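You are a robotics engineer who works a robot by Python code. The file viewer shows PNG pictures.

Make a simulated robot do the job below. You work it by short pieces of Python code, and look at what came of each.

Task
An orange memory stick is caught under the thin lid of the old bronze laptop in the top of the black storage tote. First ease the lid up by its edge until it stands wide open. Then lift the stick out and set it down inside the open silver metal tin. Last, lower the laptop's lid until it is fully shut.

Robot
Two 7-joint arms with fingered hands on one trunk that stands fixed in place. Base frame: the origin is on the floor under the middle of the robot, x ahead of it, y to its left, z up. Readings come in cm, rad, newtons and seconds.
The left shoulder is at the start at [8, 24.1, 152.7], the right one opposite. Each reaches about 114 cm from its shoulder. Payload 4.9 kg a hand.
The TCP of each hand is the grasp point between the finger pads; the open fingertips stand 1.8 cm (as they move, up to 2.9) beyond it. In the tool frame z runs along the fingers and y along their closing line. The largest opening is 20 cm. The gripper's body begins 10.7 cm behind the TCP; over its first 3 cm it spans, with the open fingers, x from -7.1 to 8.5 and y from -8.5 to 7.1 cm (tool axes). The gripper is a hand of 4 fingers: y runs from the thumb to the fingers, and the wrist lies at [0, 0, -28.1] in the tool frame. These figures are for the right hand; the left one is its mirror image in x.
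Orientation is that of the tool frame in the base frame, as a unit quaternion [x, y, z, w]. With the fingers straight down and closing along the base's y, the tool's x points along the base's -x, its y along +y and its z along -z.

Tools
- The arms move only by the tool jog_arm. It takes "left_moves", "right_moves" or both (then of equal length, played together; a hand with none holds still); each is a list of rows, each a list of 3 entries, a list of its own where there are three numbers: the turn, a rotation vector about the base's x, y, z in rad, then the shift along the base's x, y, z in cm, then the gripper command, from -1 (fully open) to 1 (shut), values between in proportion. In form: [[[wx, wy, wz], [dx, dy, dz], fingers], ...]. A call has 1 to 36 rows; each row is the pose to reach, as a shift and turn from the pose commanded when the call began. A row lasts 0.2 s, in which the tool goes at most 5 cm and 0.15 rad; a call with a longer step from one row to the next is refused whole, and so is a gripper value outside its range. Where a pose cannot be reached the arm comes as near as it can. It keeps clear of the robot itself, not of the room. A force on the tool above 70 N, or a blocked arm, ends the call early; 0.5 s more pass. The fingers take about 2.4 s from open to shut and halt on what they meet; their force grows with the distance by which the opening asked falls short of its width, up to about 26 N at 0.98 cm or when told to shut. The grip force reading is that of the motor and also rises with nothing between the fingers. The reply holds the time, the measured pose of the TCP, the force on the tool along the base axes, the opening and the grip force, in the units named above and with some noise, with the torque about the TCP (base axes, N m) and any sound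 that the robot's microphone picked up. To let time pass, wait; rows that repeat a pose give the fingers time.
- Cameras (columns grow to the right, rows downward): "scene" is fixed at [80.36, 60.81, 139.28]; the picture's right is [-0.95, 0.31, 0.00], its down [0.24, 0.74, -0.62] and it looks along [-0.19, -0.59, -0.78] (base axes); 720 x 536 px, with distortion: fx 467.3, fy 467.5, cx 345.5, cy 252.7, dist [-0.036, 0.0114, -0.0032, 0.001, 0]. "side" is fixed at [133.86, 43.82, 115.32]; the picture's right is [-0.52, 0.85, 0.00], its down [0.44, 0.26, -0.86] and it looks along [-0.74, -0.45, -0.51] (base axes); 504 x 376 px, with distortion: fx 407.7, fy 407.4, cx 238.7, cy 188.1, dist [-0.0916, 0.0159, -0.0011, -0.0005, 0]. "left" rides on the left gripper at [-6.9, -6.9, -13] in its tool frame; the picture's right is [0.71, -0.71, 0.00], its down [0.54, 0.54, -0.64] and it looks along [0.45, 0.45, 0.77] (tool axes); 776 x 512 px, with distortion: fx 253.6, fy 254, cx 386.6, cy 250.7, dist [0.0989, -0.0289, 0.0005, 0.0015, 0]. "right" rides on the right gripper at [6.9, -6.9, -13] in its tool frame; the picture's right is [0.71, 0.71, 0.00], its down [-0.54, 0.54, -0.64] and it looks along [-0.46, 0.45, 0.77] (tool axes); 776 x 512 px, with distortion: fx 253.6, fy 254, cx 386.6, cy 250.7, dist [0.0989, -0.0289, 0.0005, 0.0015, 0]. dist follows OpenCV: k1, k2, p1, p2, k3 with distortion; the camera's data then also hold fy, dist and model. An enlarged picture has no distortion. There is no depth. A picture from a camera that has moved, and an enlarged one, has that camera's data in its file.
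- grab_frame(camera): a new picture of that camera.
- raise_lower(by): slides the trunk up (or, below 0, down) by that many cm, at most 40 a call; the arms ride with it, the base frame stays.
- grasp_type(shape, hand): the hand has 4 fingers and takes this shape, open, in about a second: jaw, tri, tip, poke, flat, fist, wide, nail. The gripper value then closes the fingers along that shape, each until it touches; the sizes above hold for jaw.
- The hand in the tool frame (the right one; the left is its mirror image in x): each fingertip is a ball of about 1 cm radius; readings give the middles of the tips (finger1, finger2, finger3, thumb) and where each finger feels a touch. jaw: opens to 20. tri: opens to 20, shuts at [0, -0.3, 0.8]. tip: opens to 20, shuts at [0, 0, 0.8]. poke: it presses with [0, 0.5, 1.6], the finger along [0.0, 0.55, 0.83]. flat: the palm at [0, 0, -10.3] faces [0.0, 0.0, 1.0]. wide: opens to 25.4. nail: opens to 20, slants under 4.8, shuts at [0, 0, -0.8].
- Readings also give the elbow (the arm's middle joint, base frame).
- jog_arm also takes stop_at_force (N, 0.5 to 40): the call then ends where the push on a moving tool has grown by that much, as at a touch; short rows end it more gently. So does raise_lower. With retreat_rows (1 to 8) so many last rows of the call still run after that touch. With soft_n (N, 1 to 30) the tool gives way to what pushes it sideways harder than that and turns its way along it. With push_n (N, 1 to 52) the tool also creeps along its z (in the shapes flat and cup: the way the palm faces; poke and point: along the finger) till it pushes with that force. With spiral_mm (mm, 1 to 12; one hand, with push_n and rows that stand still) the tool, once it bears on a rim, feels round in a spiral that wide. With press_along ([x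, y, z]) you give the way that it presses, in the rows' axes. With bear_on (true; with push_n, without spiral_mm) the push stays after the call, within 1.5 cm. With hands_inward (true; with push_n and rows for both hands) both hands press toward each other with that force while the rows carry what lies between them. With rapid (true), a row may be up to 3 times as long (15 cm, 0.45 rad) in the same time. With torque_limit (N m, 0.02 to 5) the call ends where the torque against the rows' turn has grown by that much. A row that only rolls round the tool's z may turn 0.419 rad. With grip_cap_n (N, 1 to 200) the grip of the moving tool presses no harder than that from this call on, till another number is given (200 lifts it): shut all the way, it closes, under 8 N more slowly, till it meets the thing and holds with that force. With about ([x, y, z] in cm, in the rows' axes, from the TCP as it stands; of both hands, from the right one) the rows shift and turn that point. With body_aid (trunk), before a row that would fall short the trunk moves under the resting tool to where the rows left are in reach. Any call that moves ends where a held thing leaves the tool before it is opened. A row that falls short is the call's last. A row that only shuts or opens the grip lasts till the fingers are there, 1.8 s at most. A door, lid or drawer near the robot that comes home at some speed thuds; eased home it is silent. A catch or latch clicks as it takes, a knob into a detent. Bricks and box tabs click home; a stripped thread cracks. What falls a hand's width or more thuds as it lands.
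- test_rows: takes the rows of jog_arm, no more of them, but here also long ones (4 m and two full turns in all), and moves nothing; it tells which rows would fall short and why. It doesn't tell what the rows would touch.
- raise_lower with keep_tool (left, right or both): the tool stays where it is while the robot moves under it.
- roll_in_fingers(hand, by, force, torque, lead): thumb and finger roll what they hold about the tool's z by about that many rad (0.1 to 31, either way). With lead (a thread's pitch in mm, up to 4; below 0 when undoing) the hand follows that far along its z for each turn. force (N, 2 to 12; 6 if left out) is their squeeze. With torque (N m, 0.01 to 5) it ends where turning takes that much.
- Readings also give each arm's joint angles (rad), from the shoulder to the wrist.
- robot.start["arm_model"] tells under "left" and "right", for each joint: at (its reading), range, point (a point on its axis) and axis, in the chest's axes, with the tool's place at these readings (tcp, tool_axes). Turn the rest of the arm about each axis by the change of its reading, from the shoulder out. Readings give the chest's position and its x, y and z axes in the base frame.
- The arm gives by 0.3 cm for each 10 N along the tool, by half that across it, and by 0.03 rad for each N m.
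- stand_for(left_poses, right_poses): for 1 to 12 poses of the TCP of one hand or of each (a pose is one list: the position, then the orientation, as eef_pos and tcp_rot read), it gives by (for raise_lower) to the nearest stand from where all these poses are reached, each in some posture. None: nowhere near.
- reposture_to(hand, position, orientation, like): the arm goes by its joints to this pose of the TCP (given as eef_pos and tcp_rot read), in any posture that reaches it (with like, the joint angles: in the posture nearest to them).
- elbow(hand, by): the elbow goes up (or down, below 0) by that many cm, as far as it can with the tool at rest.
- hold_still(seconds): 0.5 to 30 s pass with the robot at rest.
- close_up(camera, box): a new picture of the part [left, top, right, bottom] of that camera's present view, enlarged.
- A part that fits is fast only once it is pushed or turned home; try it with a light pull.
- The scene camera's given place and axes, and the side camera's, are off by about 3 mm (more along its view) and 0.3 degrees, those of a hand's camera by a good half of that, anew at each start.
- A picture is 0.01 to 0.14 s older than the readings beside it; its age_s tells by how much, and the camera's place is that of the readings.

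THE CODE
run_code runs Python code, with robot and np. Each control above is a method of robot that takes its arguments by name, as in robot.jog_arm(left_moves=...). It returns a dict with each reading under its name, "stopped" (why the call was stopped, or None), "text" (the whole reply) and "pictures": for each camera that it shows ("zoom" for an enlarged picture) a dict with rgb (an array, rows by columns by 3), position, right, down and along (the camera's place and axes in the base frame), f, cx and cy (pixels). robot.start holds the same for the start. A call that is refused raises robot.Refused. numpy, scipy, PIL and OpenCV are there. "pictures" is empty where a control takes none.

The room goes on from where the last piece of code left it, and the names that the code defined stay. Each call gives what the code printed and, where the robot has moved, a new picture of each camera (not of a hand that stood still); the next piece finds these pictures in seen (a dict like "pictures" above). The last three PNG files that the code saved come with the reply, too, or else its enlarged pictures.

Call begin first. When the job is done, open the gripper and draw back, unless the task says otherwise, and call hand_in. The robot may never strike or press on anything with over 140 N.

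Request:
begin()

```text
The code runs in /workdir/runs/start0.
time_s: 0.0
left_eef_pos: [56.73, 15.58, 90.75]
left_tcp_rot: [0.001, 1.0, 0.0, -0.001]
left_wrist_force: [-0.3, 0.2, 0.7]
left_torque: [0.0, 0.01, 0.03]
left_grip_width: 19.98
left_gripper_force: 0.1
left_shape: jaw
left_fingertips: [[-10.99, -0.04, 0.82], [-0.04, 11.0, 0.81], [10.95, 0.04, 0.79], [0.02, -11.02, 0.8]]
left_joint angles: [-0.136, 0.101, -0.042, 1.798, 0.003, -1.897, 1.751]
left_elbow: [16.46, 22.65, 108.47]
right_eef_pos: [53.68, -23.74, 93.12]
right_tcp_rot: [0.0, 1.0, 0.001, -0.001]
right_wrist_force: [0.1, -0.4, 0.5]
right_torque: [0.0, -0.02, 0.01]
right_grip_width: 20.0
right_gripper_force: 0.0
right_shape: jaw
right_fingertips: [[10.83, 0.04, 0.73], [0.06, 10.88, 0.81], [-10.89, 0.02, 0.78], [0.03, -10.99, 0.78]]
right_joint angles: [0.047, 0.035, -0.058, 1.936, 0.002, -1.969, -1.56]
right_elbow: [13.82, -24.17, 108.23]
trunk travel left (down, up): [-54.5, 29.5]
chest position: [0.52, -0.0, 153.66]
chest axes: [[1.0, 0.0, -0.003], [0.0, 1.0, 0.0002], [0.003, -0.0002, 1.0]]
at 0 s; pictures: scene, right, left, side
```

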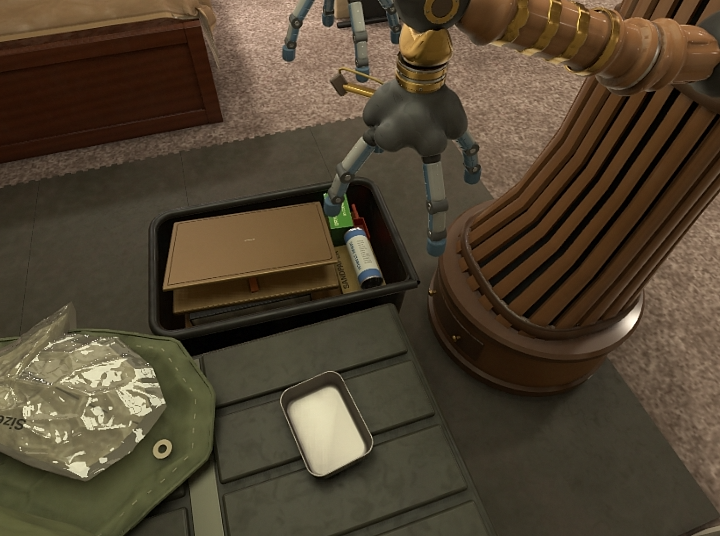

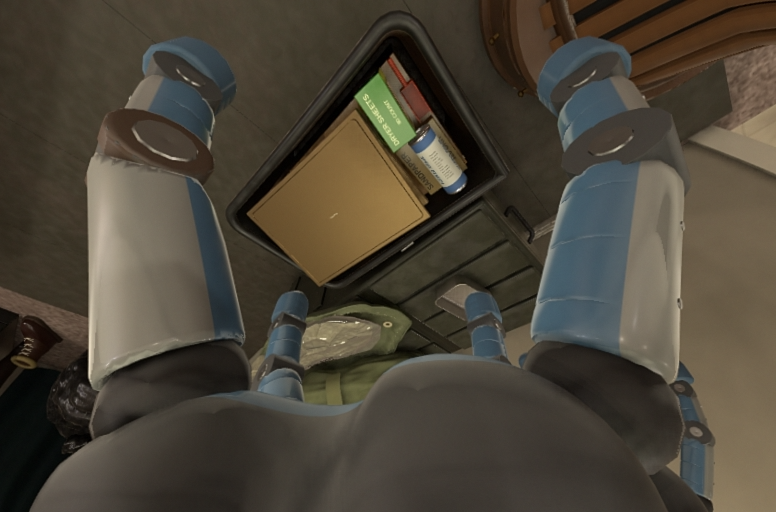

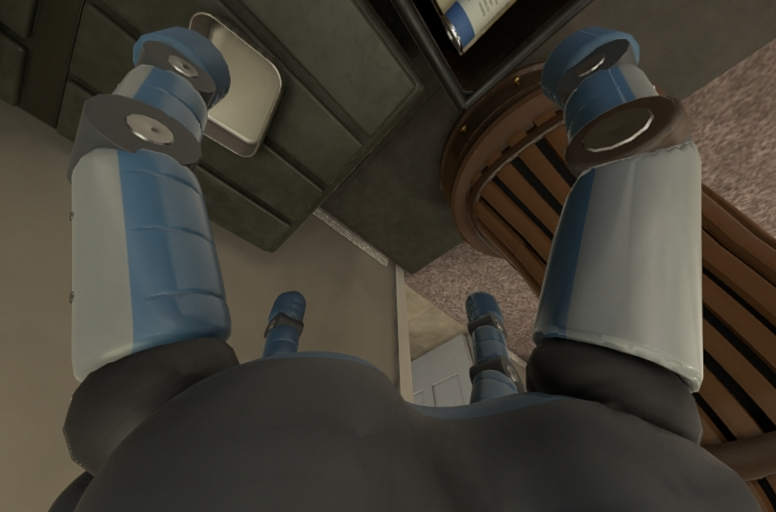

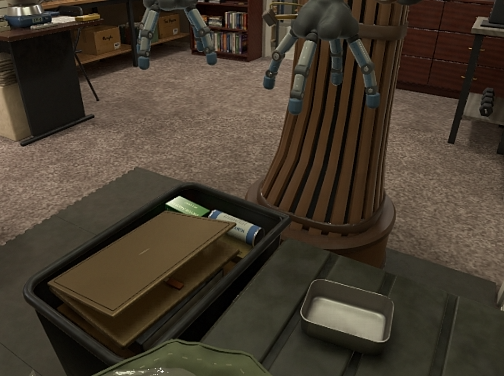

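```python
import cv2, json
from PIL import Image
print(robot.start.keys())
for k,v in robot.start['pictures'].items():
    print(k,{a:(b if a!='rgb' else b.shape) for a,b in v.items()})
r1=robot.close_up(camera='scene',box=[140,170,430,360])
r2=robot.close_up(camera='side',box=[20,180,300,376])
r3=robot.close_up(camera='right',box=[220,60,500,300])
for r in (r1,r2,r3):
    print({a:(b if a!='rgb' else b.shape) for a,b in r['pictures']['zoom'].items()})
print(robot.start['arm_model'])
```

```text
dict_keys(['stopped', 'text', 'time_s', 'left_eef_pos', 'left_tcp_rot', 'left_wrist_force', 'left_torque', 'left_grip_width', 'left_gripper_force', 'left_shape', 'left_fingertips', 'left_joint angles', 'left_elbow', 'right_eef_pos', 'right_tcp_rot', 'right_wrist_force', 'right_torque', 'right_grip_width', 'right_gripper_force', 'right_shape', 'right_fingertips', 'right_joint angles', 'right_elbow', 'trunk travel left (down, up)', 'chest position', 'chest axes', 'pictures', 'arm_model'])
scene {'position': array([ 80.36,  60.81, 139.28]), 'right': array([-0.9514,  0.308 ,  0.    ]), 'down': array([ 0.2411,  0.7448, -0.6222]), 'along': array([-0.1916, -0.5919, -0.7829]), 'f': 467.3, 'cx': 345.5, 'cy': 252.7, 'fy': 467.5, 'dist': array([-0.036 ,  0.0114, -0.0032,  0.001 ,  0.    ]), 'model': 'radial', 'age_s': 0.022, 'rgb': (536, 720, 3)}
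right {'position': array([ 46.8 , -30.62, 105.9 ]), 'right': array([-0.7076,  0.7066,  0.0014]), 'down': array([0.5426, 0.542 , 0.6418]), 'along': array([ 0.4527,  0.4549, -0.7669]), 'f': 253.6, 'cx': 386.6, 'cy': 250.7, 'fy': 254.0, 'dist': array([ 0.0989, -0.0289,  0.0005,  0.0015,  0.    ]), 'model': 'radial', 'age_s': 0.037, 'rgb': (512, 776, 3)}
left {'position': array([ 63.6 ,   8.62, 103.46]), 'right': array([-0.7065, -0.7077, -0.0009]), 'down': array([-0.542 ,  0.5402,  0.6438]), 'along': array([-0.4552,  0.4553, -0.7652]), 'f': 253.6, 'cx': 386.6, 'cy': 250.7, 'fy': 254.0, 'dist': array([ 0.0989, -0.0289,  0.0005,  0.0015,  0.    ]), 'model': 'radial', 'age_s': 0.034, 'rgb': (512, 776, 3)}
side {'position': array([133.86,  43.82, 115.32]), 'right': array([-0.5187,  0.8549,  0.    ]), 'down': array([ 0.4362,  0.2647, -0.86  ]), 'along': array([-0.7353, -0.4461, -0.5102]), 'f': 407.7, 'cx': 238.7, 'cy': 188.1, 'fy': 407.4, 'dist': array([-0.0916,  0.0159, -0.0011, -0.0005,  0.    ]), 'model': 'radial', 'age_s': 0.013, 'rgb': (376, 504, 3)}
{'position': array([ 80.36,  60.81, 139.28]), 'right': array([-0.9514,  0.308 ,  0.    ]), 'down': array([ 0.2411,  0.7448, -0.6222]), 'along': array([-0.1916, -0.5919, -0.7829]), 'f': 1149.7, 'cx': 511.1, 'cy': 238.1, 'age_s': 0.022, 'rgb': (540, 720, 3)}
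{'position': array([133.86,  43.82, 115.32]), 'right': array([-0.5187,  0.8549,  0.    ]), 'down': array([ 0.4362,  0.2647, -0.86  ]), 'along': array([-0.7353, -0.4461, -0.5102]), 'f': 703.8, 'cx': 395.4, 'cy': 24.8, 'age_s': 0.013, 'rgb': (376, 504, 3)}
{'position': array([ 46.8 , -30.62, 105.9 ]), 'right': array([-0.7076,  0.7066,  0.0014]), 'down': array([0.5426, 0.542 , 0.6418]), 'along': array([ 0.4527,  0.4549, -0.7669]), 'f': 561.8, 'cx': 443.4, 'cy': 404.4, 'age_s': 0.037, 'rgb': (513, 776, 3)}
{'left': {'at': [-0.13666, 0.1014, -0.04171, 1.79751, 0.00401, -1.89665, 1.75004], 'range': [[-1.8675, 1.8675], [-1.15192, 2.16421], [-2.56563, 2.56563], [0.03491, 2.56563], [-2.86234, 2.86234], [-2.00713, 2.00713], [-3.00197, 3.00197]], 'point': [[7.51, 24.13, 10.16], [7.54, 24.13, -0.87], [8.92, 23.94, -14.21], [16.21, 22.77, -44.91], [29.83, 20.32, -44.54], [55.95, 15.57, -35.42], [55.98, 15.57, -42.42]], 'axis': [[-0.003, 0.0002, 1.0], [-0.1362, -0.9907, -0.0002], [-0.1032, 0.014, 0.9946], [-0.1772, -0.9842, -0.0045], [-0.9305, 0.169, -0.3249], [-0.1785, -0.9839, -0.0007], [-0.0051, 0.0002, 1.0]], 'slides': [False, False, False, False, False, False, False], 'tcp': [56.09, 15.57, -63.49], 'tool_axes': [[-1.0, 0.0001, -0.0051], [0.0001, 1.0, -0.0002], [0.0051, -0.0002, -1.0]]}, 'right': {'at': [0.04782, 0.03526, -0.05742, 1.93574, 0.00209, -1.96891, -1.5605], 'range': [[-1.8675, 1.8675], [-1.15192, 2.16421], [-2.56563, 2.56563], [0.03491, 2.56563], [-2.86234, 2.86234], [-2.00713, 2.00713], [-3.00197, 3.00197]], 'point': [[7.51, -24.06, 10.17], [7.54, -24.06, -0.86], [8.05, -24.09, -14.26], [13.38, -24.11, -45.39], [27.16, -23.97, -44.01], [52.98, -23.7, -33.0], [53.01, -23.71, -40.0]], 'axis': [[0.003, -0.0002, -1.0], [-0.0478, -0.9989, 0.0001], [0.0382, -0.0019, -0.9993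], [0.0095, -1.0, 0.0023], [0.9197, 0.0096, 0.3924], [0.0103, -0.9999, 0.0004], [0.0051, -0.0003, -1.0]], 'slides': [False, False, False, False, False, False, False], 'tcp': [53.12, -23.71, -61.07], 'tool_axes': [[-1.0, 0.0, -0.0051], [0.0, 1.0, -0.0003], [0.0051, -0.0003, -1.0]]}}
at 0 s; pictures: 002_zoom.png, 003_zoom.png, 004_zoom.png
```

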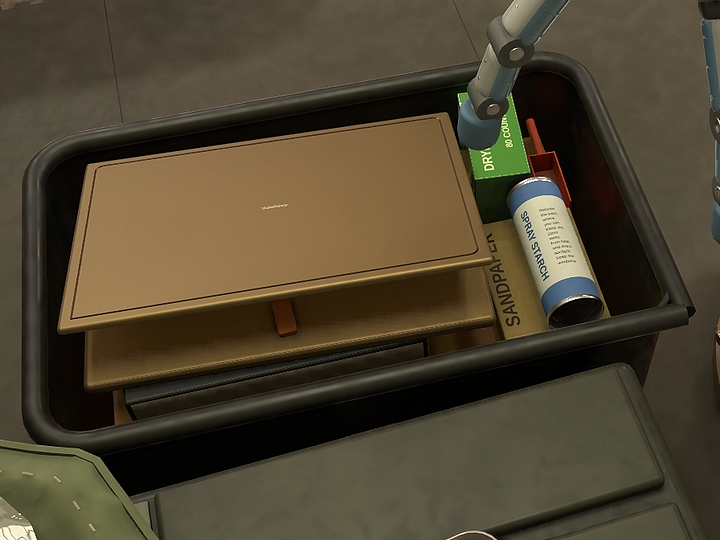

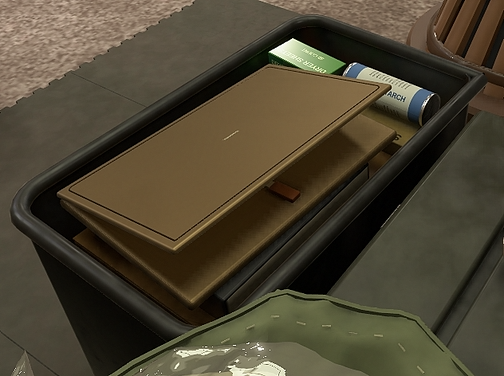

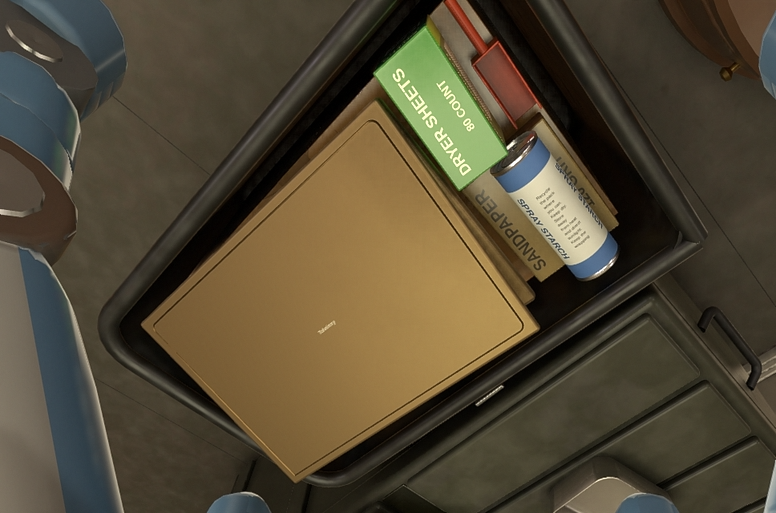

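```python
from scipy.spatial.transform import Rotation as Rot
np.set_printoptions(precision=2,suppress=True,linewidth=150)
def ray(p,uv):
    K=np.array([[p['f'],0,p['cx']],[0,p.get('fy',p['f']),p['cy']],[0,0,1.]])
    d=p.get('dist',None)
    if d is not None:
        xy=cv2.undistortPoints(np.array([[uv]],float),K,np.array(d,float))[0,0]
    else: xy=np.array([(uv[0]-p['cx'])/p['f'],(uv[1]-p['cy'])/p.get('fy',p['f'])])
    v=xy[0]*np.array(p['right'])+xy[1]*np.array(p['down'])+np.array(p['along'])
    return np.array(p['position'],float),v/np.linalg.norm(v)
def tri(*obs):
    A=np.zeros((3,3));b=np.zeros(3);rs=[ray(p,uv) for p,uv in obs]
    for o,v in rs:
        M=np.eye(3)-np.outer(v,v);A+=M;b+=M@o
    X=np.linalg.solve(A,b)
    return X,np.array([np.linalg.norm(np.cross(X-o,v)) for o,v in rs])
def onz(p,uv,z):
    o,v=ray(p,uv);return o+v*(z-o[2])/v[2]
def proj(p,X):
    X=np.atleast_2d(np.array(X,float))-np.array(p['position'])
    c=np.stack([X@np.array(p['right']),X@np.array(p['down']),X@np.array(p['along'])],1)
    K=np.array([[p['f'],0,p['cx']],[0,p.get('fy',p['f']),p['cy']],[0,0,1.]])
    d=p.get('dist',None)
    return cv2.projectPoints(c,np.zeros(3),np.zeros(3),K,np.zeros(5) if d is None else np.array(d,float))[0][:,0]
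S0,D0,R0=[r['pictures']['zoom'] for r in (r1,r2,r3)]
P0=robot.start['pictures']
for n,a,b,c in [('front+x',(59,329),(175,248),(296,482)),('front-x',(491,259),(391,87),(539,326)),('back+x',(87,165),(58,194),(141,325)),('back-x',(447,113),(269,66),(377,101))]:
    print(n,*tri((S0,a),(D0,b),(R0,c)))
print('base front+x',*tri((S0,(84,386)),(D0,(192,303))))
print('base front-x',*tri((S0,(495,319)),(D0,(396,132)),(R0,(534,297))))
print('stick end',*tri((S0,(287,333)),(D0,(297,196))))
print('tote corner',*tri((S0,(690,310)),(D0,(481,72)),(R0,(702,241))))
r4=robot.close_up(camera='scene',box=[260,355,400,490])
r5=robot.close_up(camera='side',box=[285,265,415,365])
r6=robot.close_up(camera='side',box=[130,255,220,315])
```

```text
front+x [100.46  -4.87  55.15] [0.43 0.23 0.23]
front-x [62.16 -0.8  54.84] [0.38 0.38 0.06]
back+x [ 97.91 -30.88  48.13] [0.45 0.3  0.17]
back-x [ 59.48 -26.67  48.08] [0.39 0.32 0.14]
base front+x [100.82  -3.59  47.54] [0.41 0.41]
base front-x [62.35  0.3  46.89] [0.22 0.25 0.06]
stick end [81.86 -3.23 48.29] [0.29 0.29]
tote corner [44.9   6.32 49.49] [0.13 0.13 0.11]
at 0 s; pictures: 005_zoom.png, 006_zoom.png, 007_zoom.png
```

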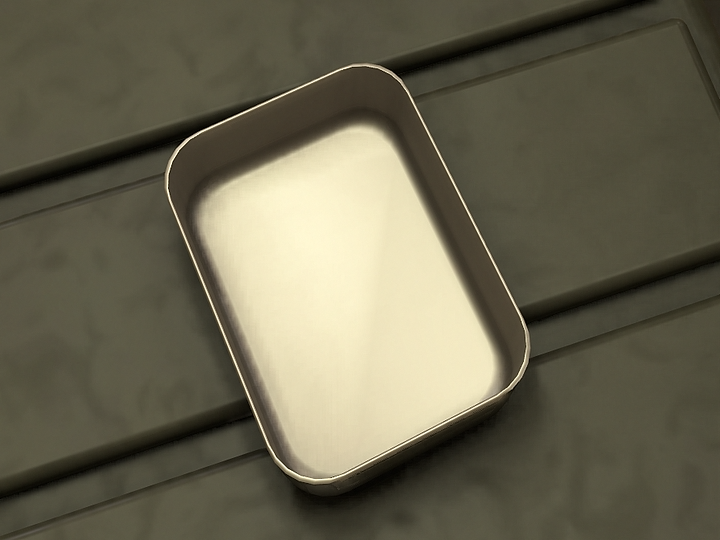

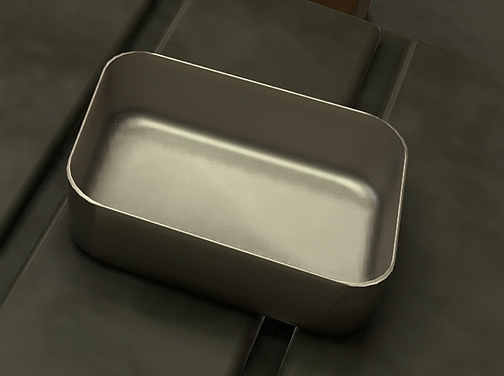

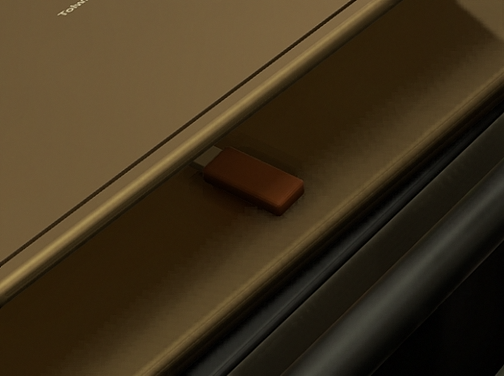

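```python
S1,D1,D2=[r['pictures']['zoom'] for r in (r4,r5,r6)]
for n,a,b in [('+x,-y',(174,155),(71,188)),('-x,-y',(385,68),(117,57)),('-x,+y',(525,372),(399,131)),('+x,+y',(297,478),(381,280))]:
    print(n,*tri((S1,a),(D1,b)))
print('floor',*tri((S1,(375,125)),(D1,(128,118))))
r7=robot.close_up(camera='scene',box=[225,260,285,305])
r8=robot.close_up(camera='side',box=[30,260,150,350])
r9=robot.close_up(camera='scene',box=[140,205,260,330])
```

```text
+x,-y [81.38 25.8  54.59] [0.39 0.39]
-x,-y [70.41 24.23 54.13] [0.15 0.15]
-x,+y [68.89 40.15 55.22] [0.15 0.15]
+x,+y [79.64 41.52 55.55] [0.37 0.37]
floor [71.41 25.62 50.76] [0.23 0.23]
at 0 s; pictures: 008_zoom.png, 009_zoom.png, 010_zoom.png
```

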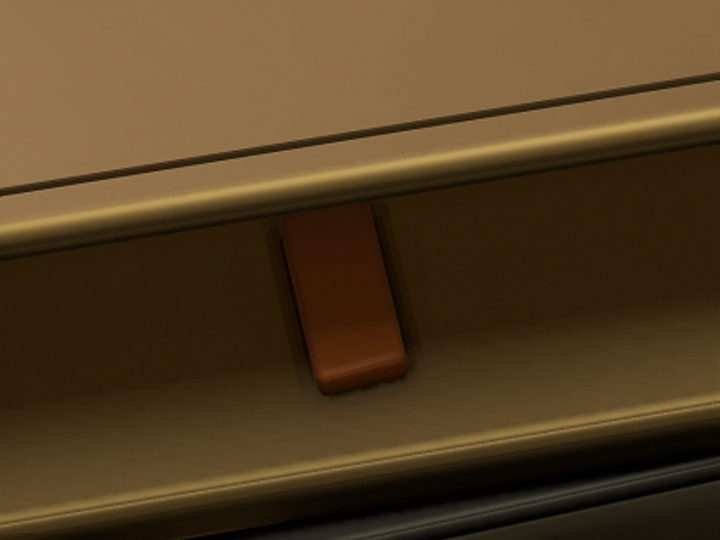

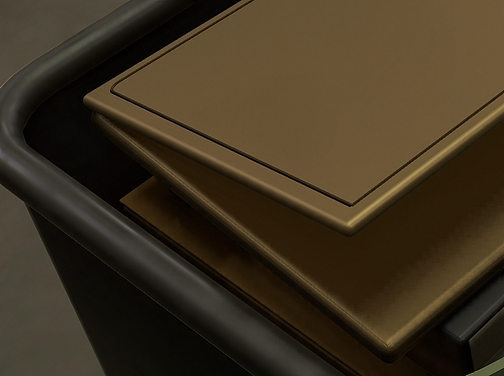

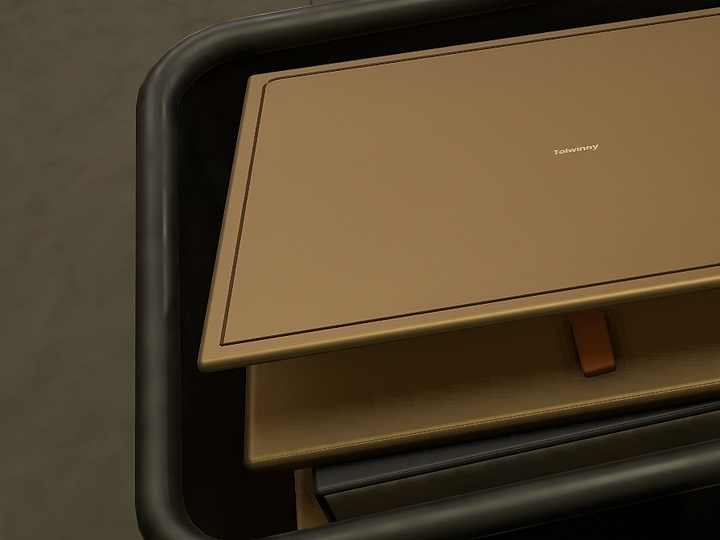

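```python
r=robot.grasp_type(shape='poke',hand='left')
print(r['text'])
a=robot.close_up(camera='scene',box=[290,40,530,280])
b=robot.close_up(camera='side',box=[230,0,420,140])
```

```text
time_s: 1.6
left_eef_pos: [56.71, 15.59, 90.72]
left_tcp_rot: [0.001, 1.0, 0.0, -0.001]
left_wrist_force: [-0.4, -0.3, 0.1]
left_torque: [0.01, 0.03, -0.01]
left_grip_width: 0.0
left_gripper_force: 0.1
left_shape: poke
left_fingertips: [[-3.25, 0.04, -3.69], [-0.01, 3.07, -3.62], [3.24, -0.05, -3.66], [-0.02, 0.42, 0.59]]
left_joint angles: [-0.136, 0.101, -0.042, 1.796, 0.003, -1.897, 1.751]
left_elbow: [16.46, 22.65, 108.47]
right_eef_pos: [53.67, -23.72, 93.13]
right_tcp_rot: [0.0, 1.0, 0.001, -0.001]
right_wrist_force: [0.2, -0.4, 0.1]
right_torque: [-0.02, 0.0, -0.01]
right_grip_width: 20.0
right_gripper_force: 0.0
right_shape: jaw
right_fingertips: [[10.83, 0.04, 0.73], [0.06, 10.88, 0.81], [-10.89, 0.02, 0.78], [0.03, -10.99, 0.78]]
right_joint angles: [0.047, 0.035, -0.058, 1.936, 0.002, -1.97, -1.56]
right_elbow: [13.82, -24.17, 108.23]
trunk travel left (down, up): [-54.5, 29.5]
chest position: [0.51, -0.0, 153.66]
chest axes: [[1.0, 0.0, -0.003], [0.0, 1.0, 0.0002], [0.003, -0.0002, 1.0]]
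at 2 s; pictures: scene, left, side, 012_zoom.png, 013_zoom.png
```

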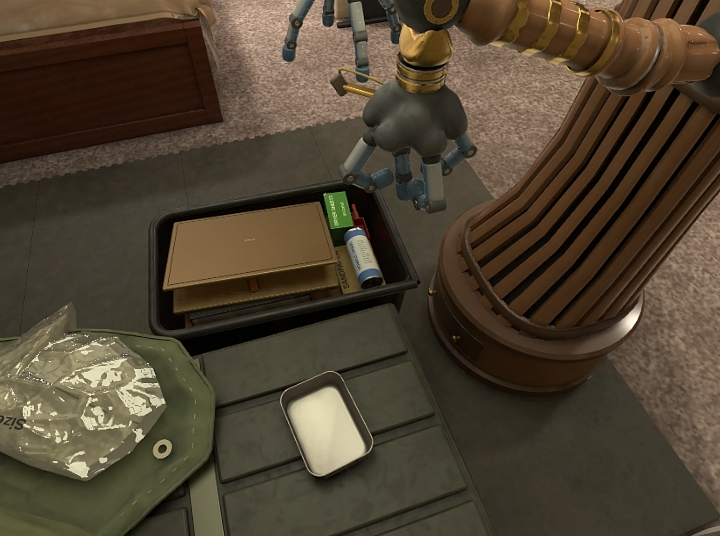

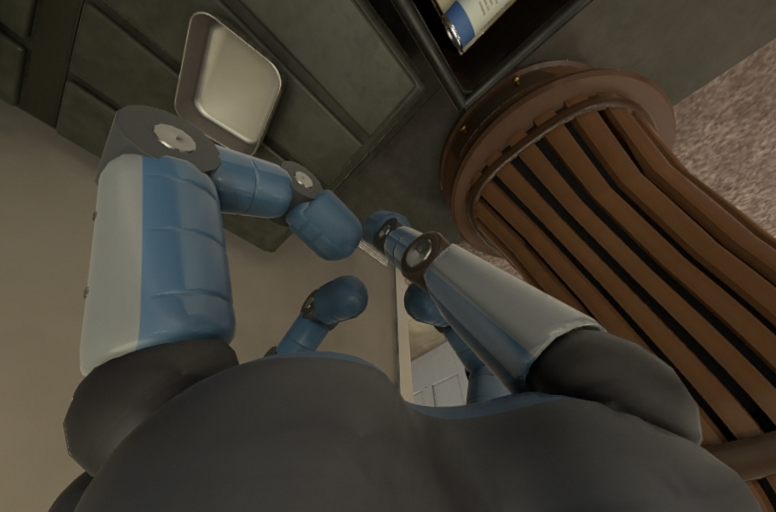

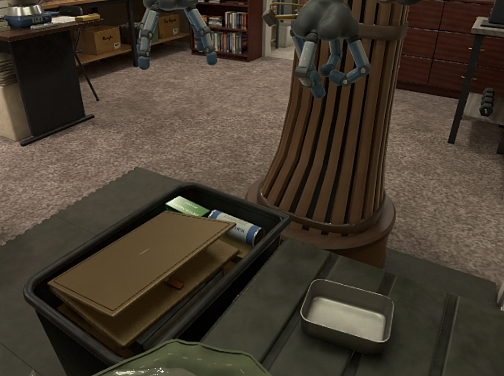

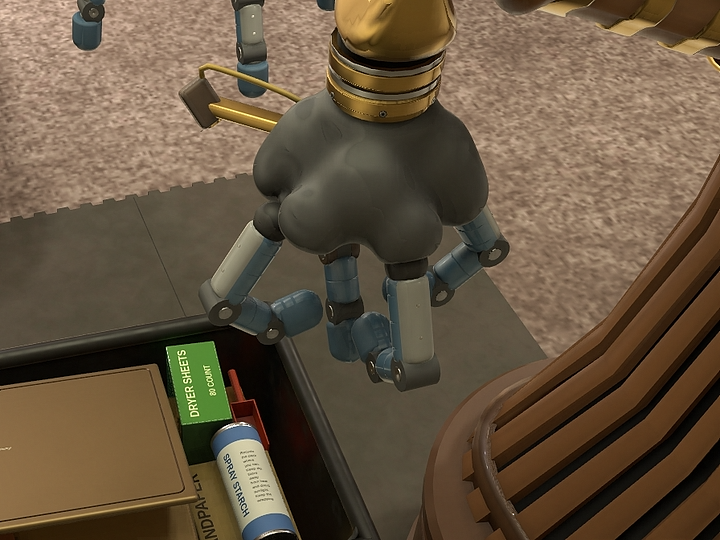

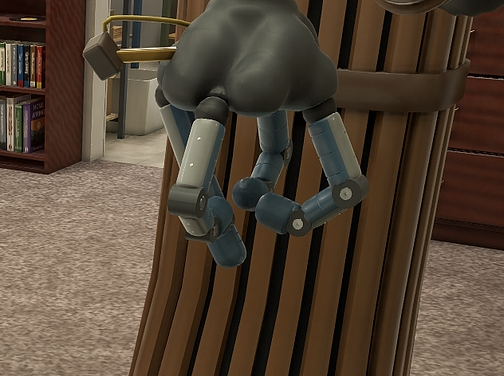

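```python
last=robot.grasp_type(shape='nail',hand='left')
print(last['left_fingertips'],last['left_grip_width'])
last=robot.jog_arm(left_moves=[[[0,0,0],[0,0,0],0.65]]*2)
print(last['left_fingertips'],last['left_grip_width'])
a=robot.close_up(camera='scene',box=[290,40,530,280])
b=robot.close_up(camera='side',box=[230,0,420,140])
ez=np.array([0,0,1.]);hx=np.array([0.994,-0.109,0]);hx/=np.linalg.norm(hx);nn=np.cross(ez,hx)
def Rp(p,flip=False):
    p=np.radians(p);z=-nn*np.cos(p)-ez*np.sin(p);y=nn*np.sin(p)-ez*np.cos(p)
    if flip:y=-y
    return Rot.from_matrix(np.stack([np.cross(y,z),y,z],1))
for flip in (False,True):
    poses=[list([78,-1,60])+list(Rp(25,flip).as_quat()),list([77,-15,75])+list(Rp(50,flip).as_quat()),list([75,-38,76])+list(Rp(65,flip).as_quat())]
    print(robot.stand_for(left_poses=[[float(x) for x in p] for p in poses])['text'])
print('bed',onz(P0['scene'],(222,122),0),onz(P0['scene'],(0,162),0))
for uv in [(392,305),(200,356),(490,530)]: print('case',onz(P0['scene'],uv,50.5))
for uv in [(215,410),(180,340),(100,330)]: print('bag',onz(P0['scene'],uv,55))
```

```text
[[-14.2, -0.06, -1.04], [-0.05, 10.68, 0.91], [14.27, 0.02, -1.01], [-0.08, -10.62, 1.04]] 19.22
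[[-14.61, -0.02, -1.39], [-0.01, 2.72, -0.83], [14.01, -0.08, -0.76], [0.04, -2.72, -0.77]] 3.49
by: None
by: None
bed [  78.85 -141.12    0.  ] [ 181.06 -143.43    0.  ]
case [53.36 11.07 50.5 ]
case [95.84 10.49 50.5 ]
case [53.97 57.42 50.5 ]
bag [93.82 24.77 55.  ]
bag [98.48  8.26 55.  ]
bag [114.1    0.96  55.  ]
at 7 s; pictures: scene, left, side, 017_zoom.png, 018_zoom.png
```

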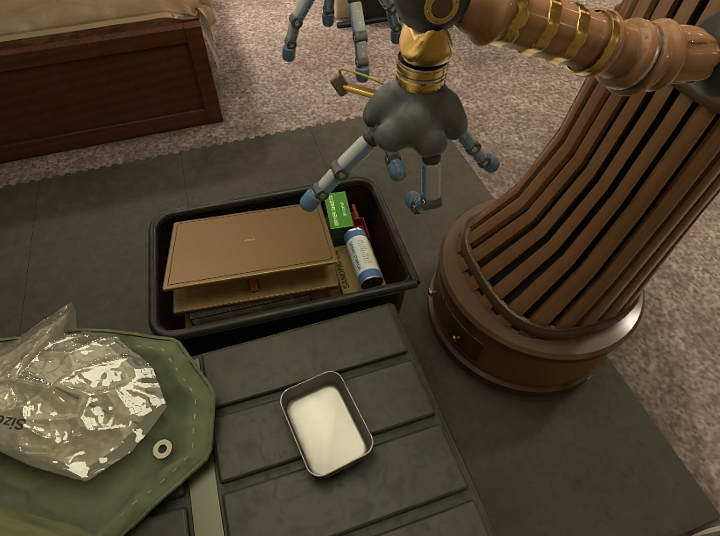

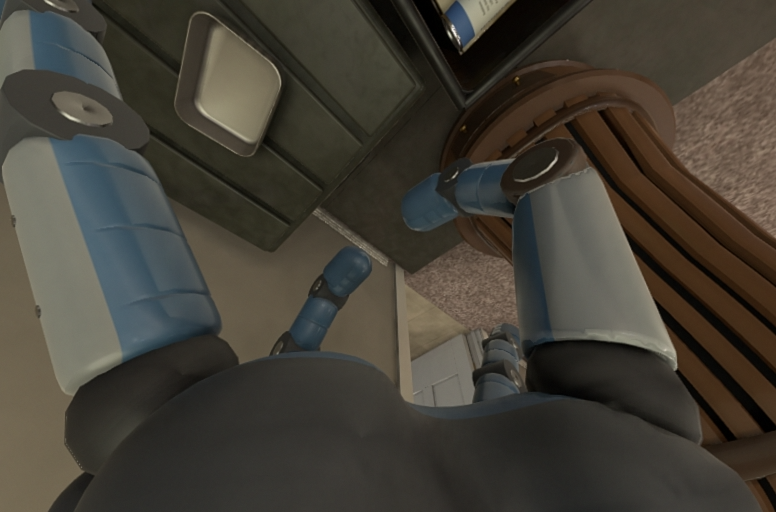

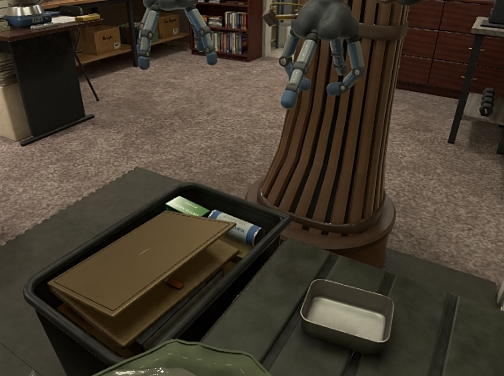

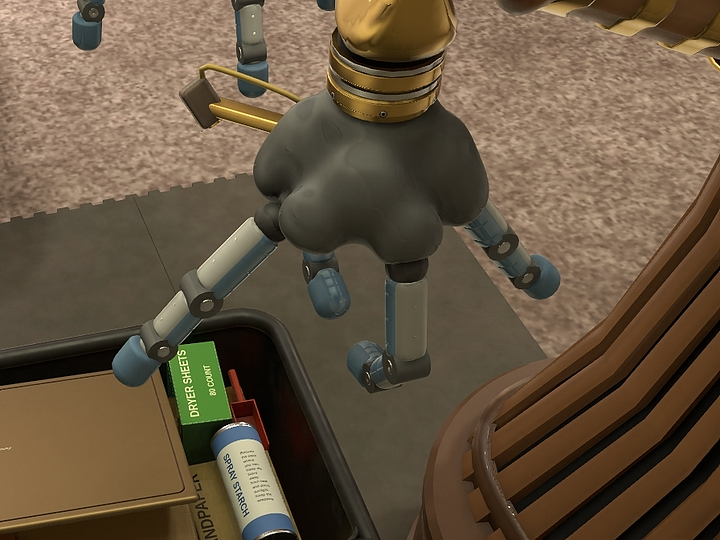

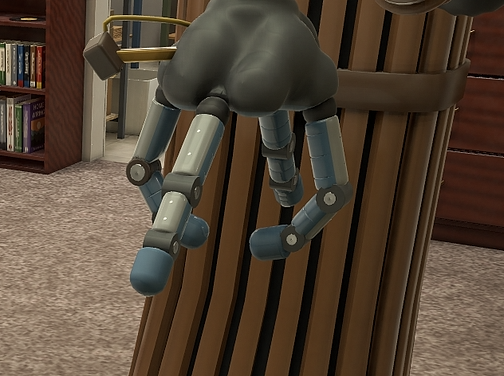

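```python
def pose(p,R): return [float(x) for x in list(p)+list(R.as_quat())]
for flip in (False,True):
    for p,a in [([78,-1,60],25),([78,-1,60],45),([72,-1,60],25),([77,-15,75],50),([77,-15,75],30),([75,-38,76],65),([75,-38,76],45),([70,-38,76],45),([70,-38,76],25)]:
        print(flip,p,a,robot.stand_for(left_poses=[pose(p,Rp(a,flip))])['text'])
for hand in ('left','right'):
    for a in (0,90,180,270):
        R=Rot.from_rotvec([0,0,np.radians(a)])*Rp(90)
        print(hand,a,robot.stand_for(**{hand+'_poses':[pose([82,-5,49],R)]})['text'],robot.stand_for(**{hand+'_poses':[pose([75,33,52],R)]})['text'])
```

```text
False [78, -1, 60] 25 by: -50.0
False [78, -1, 60] 45 by: -50.0
False [72, -1, 60] 25 by: -50.0
False [77, -15, 75] 50 by: -50.0
False [77, -15, 75] 30 by: -50.0
False [75, -38, 76] 65 by: None
False [75, -38, 76] 45 by: -50.0
False [70, -38, 76] 45 by: -50.0
False [70, -38, 76] 25 by: -50.0
True [78, -1, 60] 25 by: -50.0
True [78, -1, 60] 45 by: -50.0
True [72, -1, 60] 25 by: -50.0
True [77, -15, 75] 50 by: -50.0
True [77, -15, 75] 30 by: -50.0
True [75, -38, 76] 65 by: None
True [75, -38, 76] 45 by: -50.0
True [70, -38, 76] 45 by: -50.0
True [70, -38, 76] 25 by: -50.0
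left 0 by: None by: -50.0
left 90 by: None by: -50.0
left 180 by: None by: -50.0
left 270 by: None by: -50.0
right 0 by: -50.0 by: None
right 90 by: -50.0 by: None
right 180 by: -50.0 by: None
right 270 by: -50.0 by: None
at 7 s; pictures: scene, side
```

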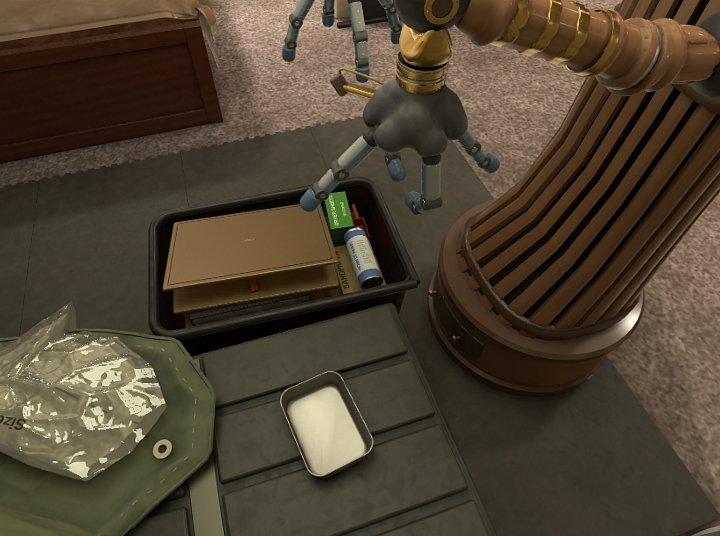

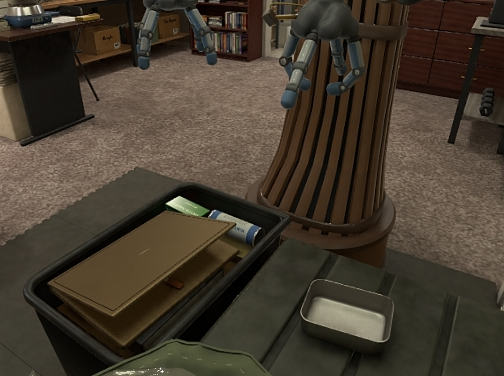

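```python
from scipy.optimize import least_squares
AM=robot.start['arm_model']
def fk(hand,q,chest=None,axes=None,all=False):
    m=AM[hand];R=np.eye(3);t=np.zeros(3);pts=[]
    for i in range(7):
        p=np.array(m['point'][i]);a=np.array(m['axis'][i]);a=a/np.linalg.norm(a)
        pts.append(R@p+t)
        Ri=Rot.from_rotvec(a*(q[i]-m['at'][i])).as_matrix()
        t=R@(p-Ri@p)+t;R=R@Ri
    P=R@np.array(m['tcp'])+t;T=R@np.array(m['tool_axes']).T
    A=np.array(axes if axes is not None else last['chest axes']).T
    c=np.array(chest if chest is not None else last['chest position'])
    if all: return A@P+c,A@T,[A@x+c for x in pts]
    return A@P+c,A@T
def ik(hand,P,R,q0,chest):
    rg=np.array(AM[hand]['range'])
    def f(q):
        p,T=fk(hand,q,chest)
        return np.r_[p-P,30*Rot.from_matrix(T@R.as_matrix().T).as_rotvec(),0.02*(q-q0)]
    s=least_squares(f,np.clip(q0,rg[:,0]+.02,rg[:,1]-.02),bounds=(rg[:,0]+.01,rg[:,1]-.01))
    return s.x,np.linalg.norm(s.fun[:6])
print(fk('left',last['left_joint angles']))
q0=np.array([-0.3,0.8,0,0.9,0,-1.7,0.])
for dz in (-45,-50,-54):
  ch=np.array([0.5,0,153.66+dz])
  for tx,ty in [(0,0),(5,0),(5,4),(5,8)]:
    R=Rot.from_rotvec([0,-np.radians(ty),0])*Rot.from_rotvec([-np.radians(tx),0,0])*Rot.from_rotvec([0,0,np.pi/2])*Rp(90)
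    q,e=ik('left',np.array([82,-5,49.]),R,q0,ch);print(dz,tx,ty,q,round(e,2), robot.stand_for(left_poses=[pose([82,-5,49],R)])['text'] if dz==-50 else '')
```

```text
(array([56.39, 15.63, 90.  ]), array([[-1.,  0.,  0.],
       [ 0.,  1.,  0.],
       [-0.,  0., -1.]]))
-45 0 0 [-0.28  0.97 -0.36  0.52  0.3  -1.46 -2.79] 0.0 
-45 5 0 [-0.23  0.92 -0.37  0.62  0.37 -1.47 -2.81] 0.0 
-45 5 4 [-0.18  0.85 -0.47  0.77  0.39 -1.46 -2.76] 0.0 
-45 5 8 [-0.13  0.8  -0.55  0.89  0.38 -1.44 -2.71] 0.0 
-50 0 0 [-0.22  0.95 -0.45  0.71  0.36 -1.6  -2.74] 0.0 by: None
-50 5 0 [-0.18  0.91 -0.44  0.77  0.42 -1.59 -2.76] 0.0 by: None
-50 5 4 [-0.14  0.86 -0.51  0.9   0.42 -1.58 -2.72] 0.0 by: -50.0
-50 5 8 [-0.09  0.81 -0.58  1.    0.41 -1.55 -2.68] 0.0 by: -50.0
-54 0 0 [-0.19  0.96 -0.49  0.8   0.4  -1.69 -2.71] 0.0 
-54 5 0 [-0.16  0.92 -0.47  0.86  0.45 -1.67 -2.73] 0.0 
-54 5 4 [-0.11  0.88 -0.54  0.98  0.45 -1.65 -2.69] 0.0 
-54 5 8 [-0.07  0.84 -0.6   1.07  0.44 -1.63 -2.65] 0.0
at 7 s; pictures: scene, side
```

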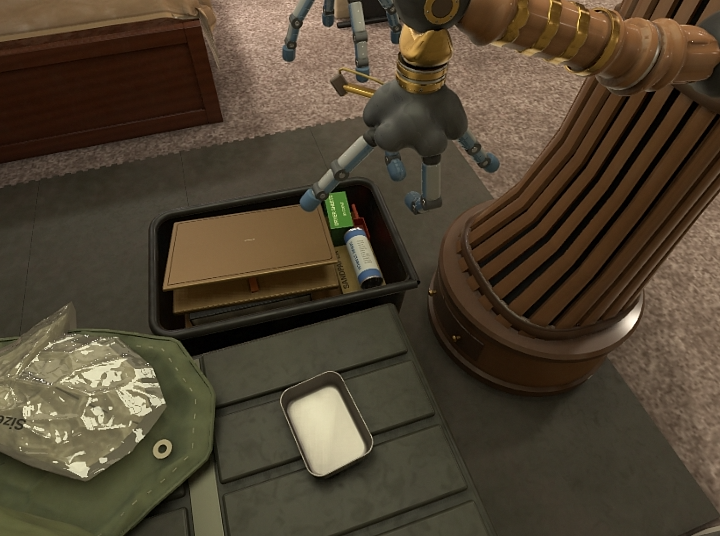

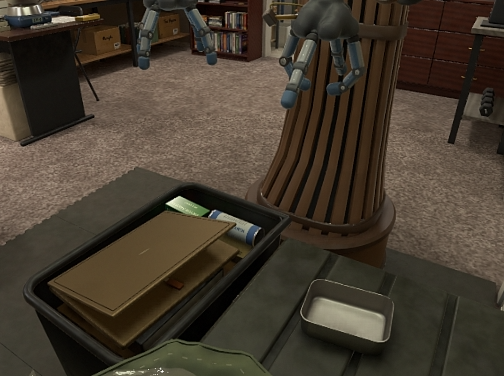

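```python
H0=np.array([78.7,-28.8,47.6])
def rad(t): t=np.radians(t);return nn*np.cos(t)+ez*np.sin(t)
def nor(t): t=np.radians(t);return -nn*np.sin(t)+ez*np.cos(t)
def lidpose(t,r=25,w=-1.4,s=-5,p=None,flip=False,ro=9):
    if p is None:p=25+(t-15)*0.25
    R=Rp(p,flip);tip=H0+s*hx+r*rad(t)+w*nor(t)
    return tip-R.apply([0,-ro if flip else ro,0.8]),R
ch=np.array([0.5,0,153.66-52])
for flip in (False,True):
    q=np.array([0.3,0.5,0,1.3,1.0,-1.2,1.0 if not flip else -2.])
    for t in range(15,116,20):
        P,R=lidpose(t,flip=flip);q,e=ik('left',P,R,q,ch);print(flip,t,P,q,round(e,2),fk('left',q,ch,all=True)[2][3])
def cur(hand): return np.array(last[hand+'_eef_pos'],float),Rot.from_quat(last[hand+'_tcp_rot'])
G={'left':0.65,'right':-1}
def mkrows(hand,way,g=None,step=3.5,rstep=0.11):
    P0_,R0_=cur(hand);rows=[];Pa,Ra=P0_,R0_
    if g is None:g=G[hand]
    for P,R in way:
        P=np.array(P,float);R=Ra if R is None else R
        rv=(R*Ra.inv()).as_rotvec()
        n=max(1,int(np.ceil(max(np.linalg.norm(P-Pa)/step,np.linalg.norm(rv)/rstep))))
        for i in range(1,n+1):
            Pi=Pa+(P-Pa)*i/n;Ri=Rot.from_rotvec(rv*i/n)*Ra
            rows.append([[float(x) for x in (Ri*R0_.inv()).as_rotvec()],[float(x) for x in Pi-P0_],float(g)])
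        Pa,Ra=P,R
    return rows
def show(hand):
    print(hand,'t',last['time_s'],'stop',last['stopped'],'pos',last[hand+'_eef_pos'],'F',last[hand+'_wrist_force'],'T',last[hand+'_torque'],'w',last[hand+'_grip_width'],last[hand+'_gripper_force'],'q',last[hand+'_joint angles'],'elb',last[hand+'_elbow'])
    extra={k:v for k,v in last.items() if k not in robot.start and k!='pictures'}
    if extra:print('   ',extra)
def go(hand,way,g=None,step=3.5,rstep=0.11,quiet=False,**kw):
    global last
    rows=mkrows(hand,way,g,step,rstep)
    if g is not None:G[hand]=g
    last=robot.jog_arm(**{hand+'_moves':rows},**kw)
    if not quiet:show(hand)
    return last
def test(hand,way,g=None):
    print(robot.test_rows(**{hand+'_moves':mkrows(hand,way,g)})['text'])
last=robot.grasp_type(shape='jaw',hand='left');G['left']=-1
Rr=Rot.from_rotvec(np.radians(35)*np.array([0.707,-0.707,0]))*cur('right')[1]
print(Rr.apply([0,0,1]))
test('right',[([44,-52,118],Rr)])
test('left',[([68,15,110],Rp(60)),([72,14,124],Rp(25))])
```

```text
False 15 [76.07 -6.95 61.21] [-0.02  0.64 -0.11  1.17  1.21 -1.66  1.79] 0.0 [38.04 23.17 67.37]
False 35 [ 75.63 -10.88  68.99] [-0.06  0.7  -0.15  1.31  1.16 -1.69  2.  ] 0.0 [39.99 21.48 69.33]
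False 55 [ 74.93 -17.34  75.11] [-0.15  0.8  -0.19  1.34  1.09 -1.7   2.17] 0.0 [42.58 18.26 72.68]
False 75 [ 74.02 -25.62  78.79] [-0.25  0.92 -0.25  1.27  1.01 -1.67  2.29] 0.0 [44.64 13.62 76.97]
False 95 [ 73.01 -34.8   79.56] [-0.38  1.05 -0.3   1.09  0.94 -1.59  2.34] 0.0 [45.43  7.95 81.9 ]
False 115 [ 72.02 -43.84  77.25] [-0.52  1.2  -0.35  0.77  0.88 -1.46  2.31] 0.0 [44.6   1.36 88.08]
True 15 [76.07 -6.95 61.21] [-0.01  0.64 -0.13  1.17  1.22 -1.65 -1.35] 0.0 [38.06 23.31 67.38]
True 35 [ 75.63 -10.88  68.99] [-0.06  0.7  -0.16  1.31  1.16 -1.69 -1.14] 0.0 [40.02 21.64 69.35]
True 55 [ 74.93 -17.34  75.11] [-0.14  0.81 -0.2   1.34  1.09 -1.69 -0.97] 0.0 [42.63 18.43 72.71]
True 75 [ 74.02 -25.62  78.79] [-0.25  0.92 -0.26  1.27  1.02 -1.66 -0.85] 0.0 [44.71 13.79 77.  ]
True 95 [ 73.01 -34.8   79.56] [-0.37  1.05 -0.31  1.09  0.94 -1.59 -0.8 ] 0.0 [45.51  8.08 81.94]
True 115 [ 72.02 -43.84  77.25] [-0.52  1.2  -0.36  0.77  0.89 -1.46 -0.83] 0.0 [44.66  1.44 88.11]
[ 0.4   0.41 -0.82]
every row is in reach
right fingertips at the last pose, as now bent (base frame): [[34.3, -50.7, 112.8], [43.3, -41.8, 121.7], [54.2, -52.7, 121.7], [45.2, -61.7, 112.8]]
every row is in reach
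left fingertips at the last pose, as now bent (base frame): [[82.7, 12.0, 123.6], [72.2, 17.7, 113.6], [60.8, 14.4, 123.6], [71.3, 8.6, 133.5]]
at 8 s; pictures: scene, left, side
```

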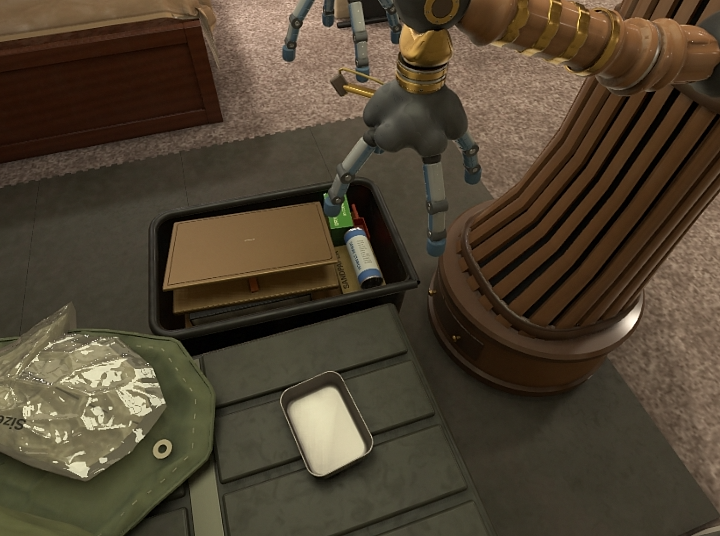

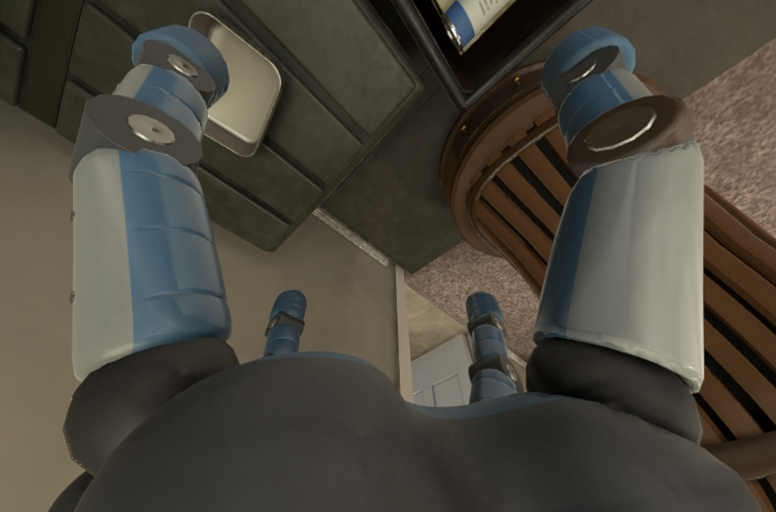

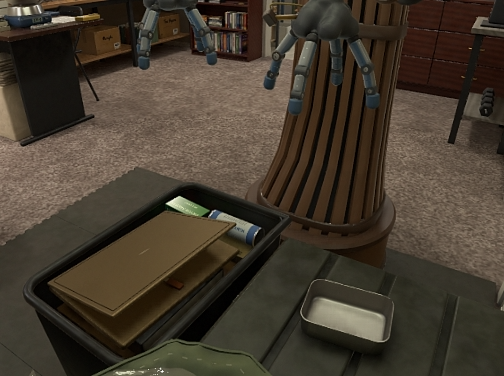

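```python
go('right',[([44,-52,120],Rr)])
go('left',[([66,12,110],Rp(60)),([70,6,124],Rp(25))])
last=robot.raise_lower(by=-30);show('left');show('right');print(last['trunk travel left (down, up)'],last['chest position'])
```

```text
right t 17.2 stop None pos [43.88, -51.93, 120.09] F [0.4, 0.9, 0.2] T [-0.02, 0.01, -0.01] w 20.0 0.1 q [1.857, 1.958, -2.128, 2.183, 2.337, -0.489, -1.953] elb [-0.8, -65.47, 167.32]
    {"right joints allow a turn about the tool's z of": [5.411, -1.047]}
left t 21.2 stop None pos [69.96, 5.86, 123.99] F [0.2, -1.0, 1.0] T [0.01, 0.01, -0.02] w 19.99 0.1 q [0.543, 0.644, -0.635, 1.557, 1.562, -1.702, 2.054] elb [34.49, 37.0, 119.04]
    {"left joints allow a turn about the tool's z of": [5.061, -0.873]}
left t 25.4 stop None pos [69.8, 5.87, 93.95] F [0.0, -0.5, 1.3] T [0.0, -0.01, -0.04] w 19.99 0.1 q [0.553, 0.642, -0.649, 1.559, 1.566, -1.689, 2.051] elb [34.09, 37.68, 88.99]
right t 25.4 stop None pos [43.77, -51.96, 89.92] F [0.1, 0.0, -0.1] T [-0.02, -0.01, -0.02] w 20.0 0.1 q [1.859, 1.953, -2.129, 2.182, 2.335, -0.49, -1.955] elb [-0.61, -65.67, 137.29]
[-24.5, 59.5] [0.37, -0.26, 123.86]
at 25 s; pictures: scene, right, left, side
```

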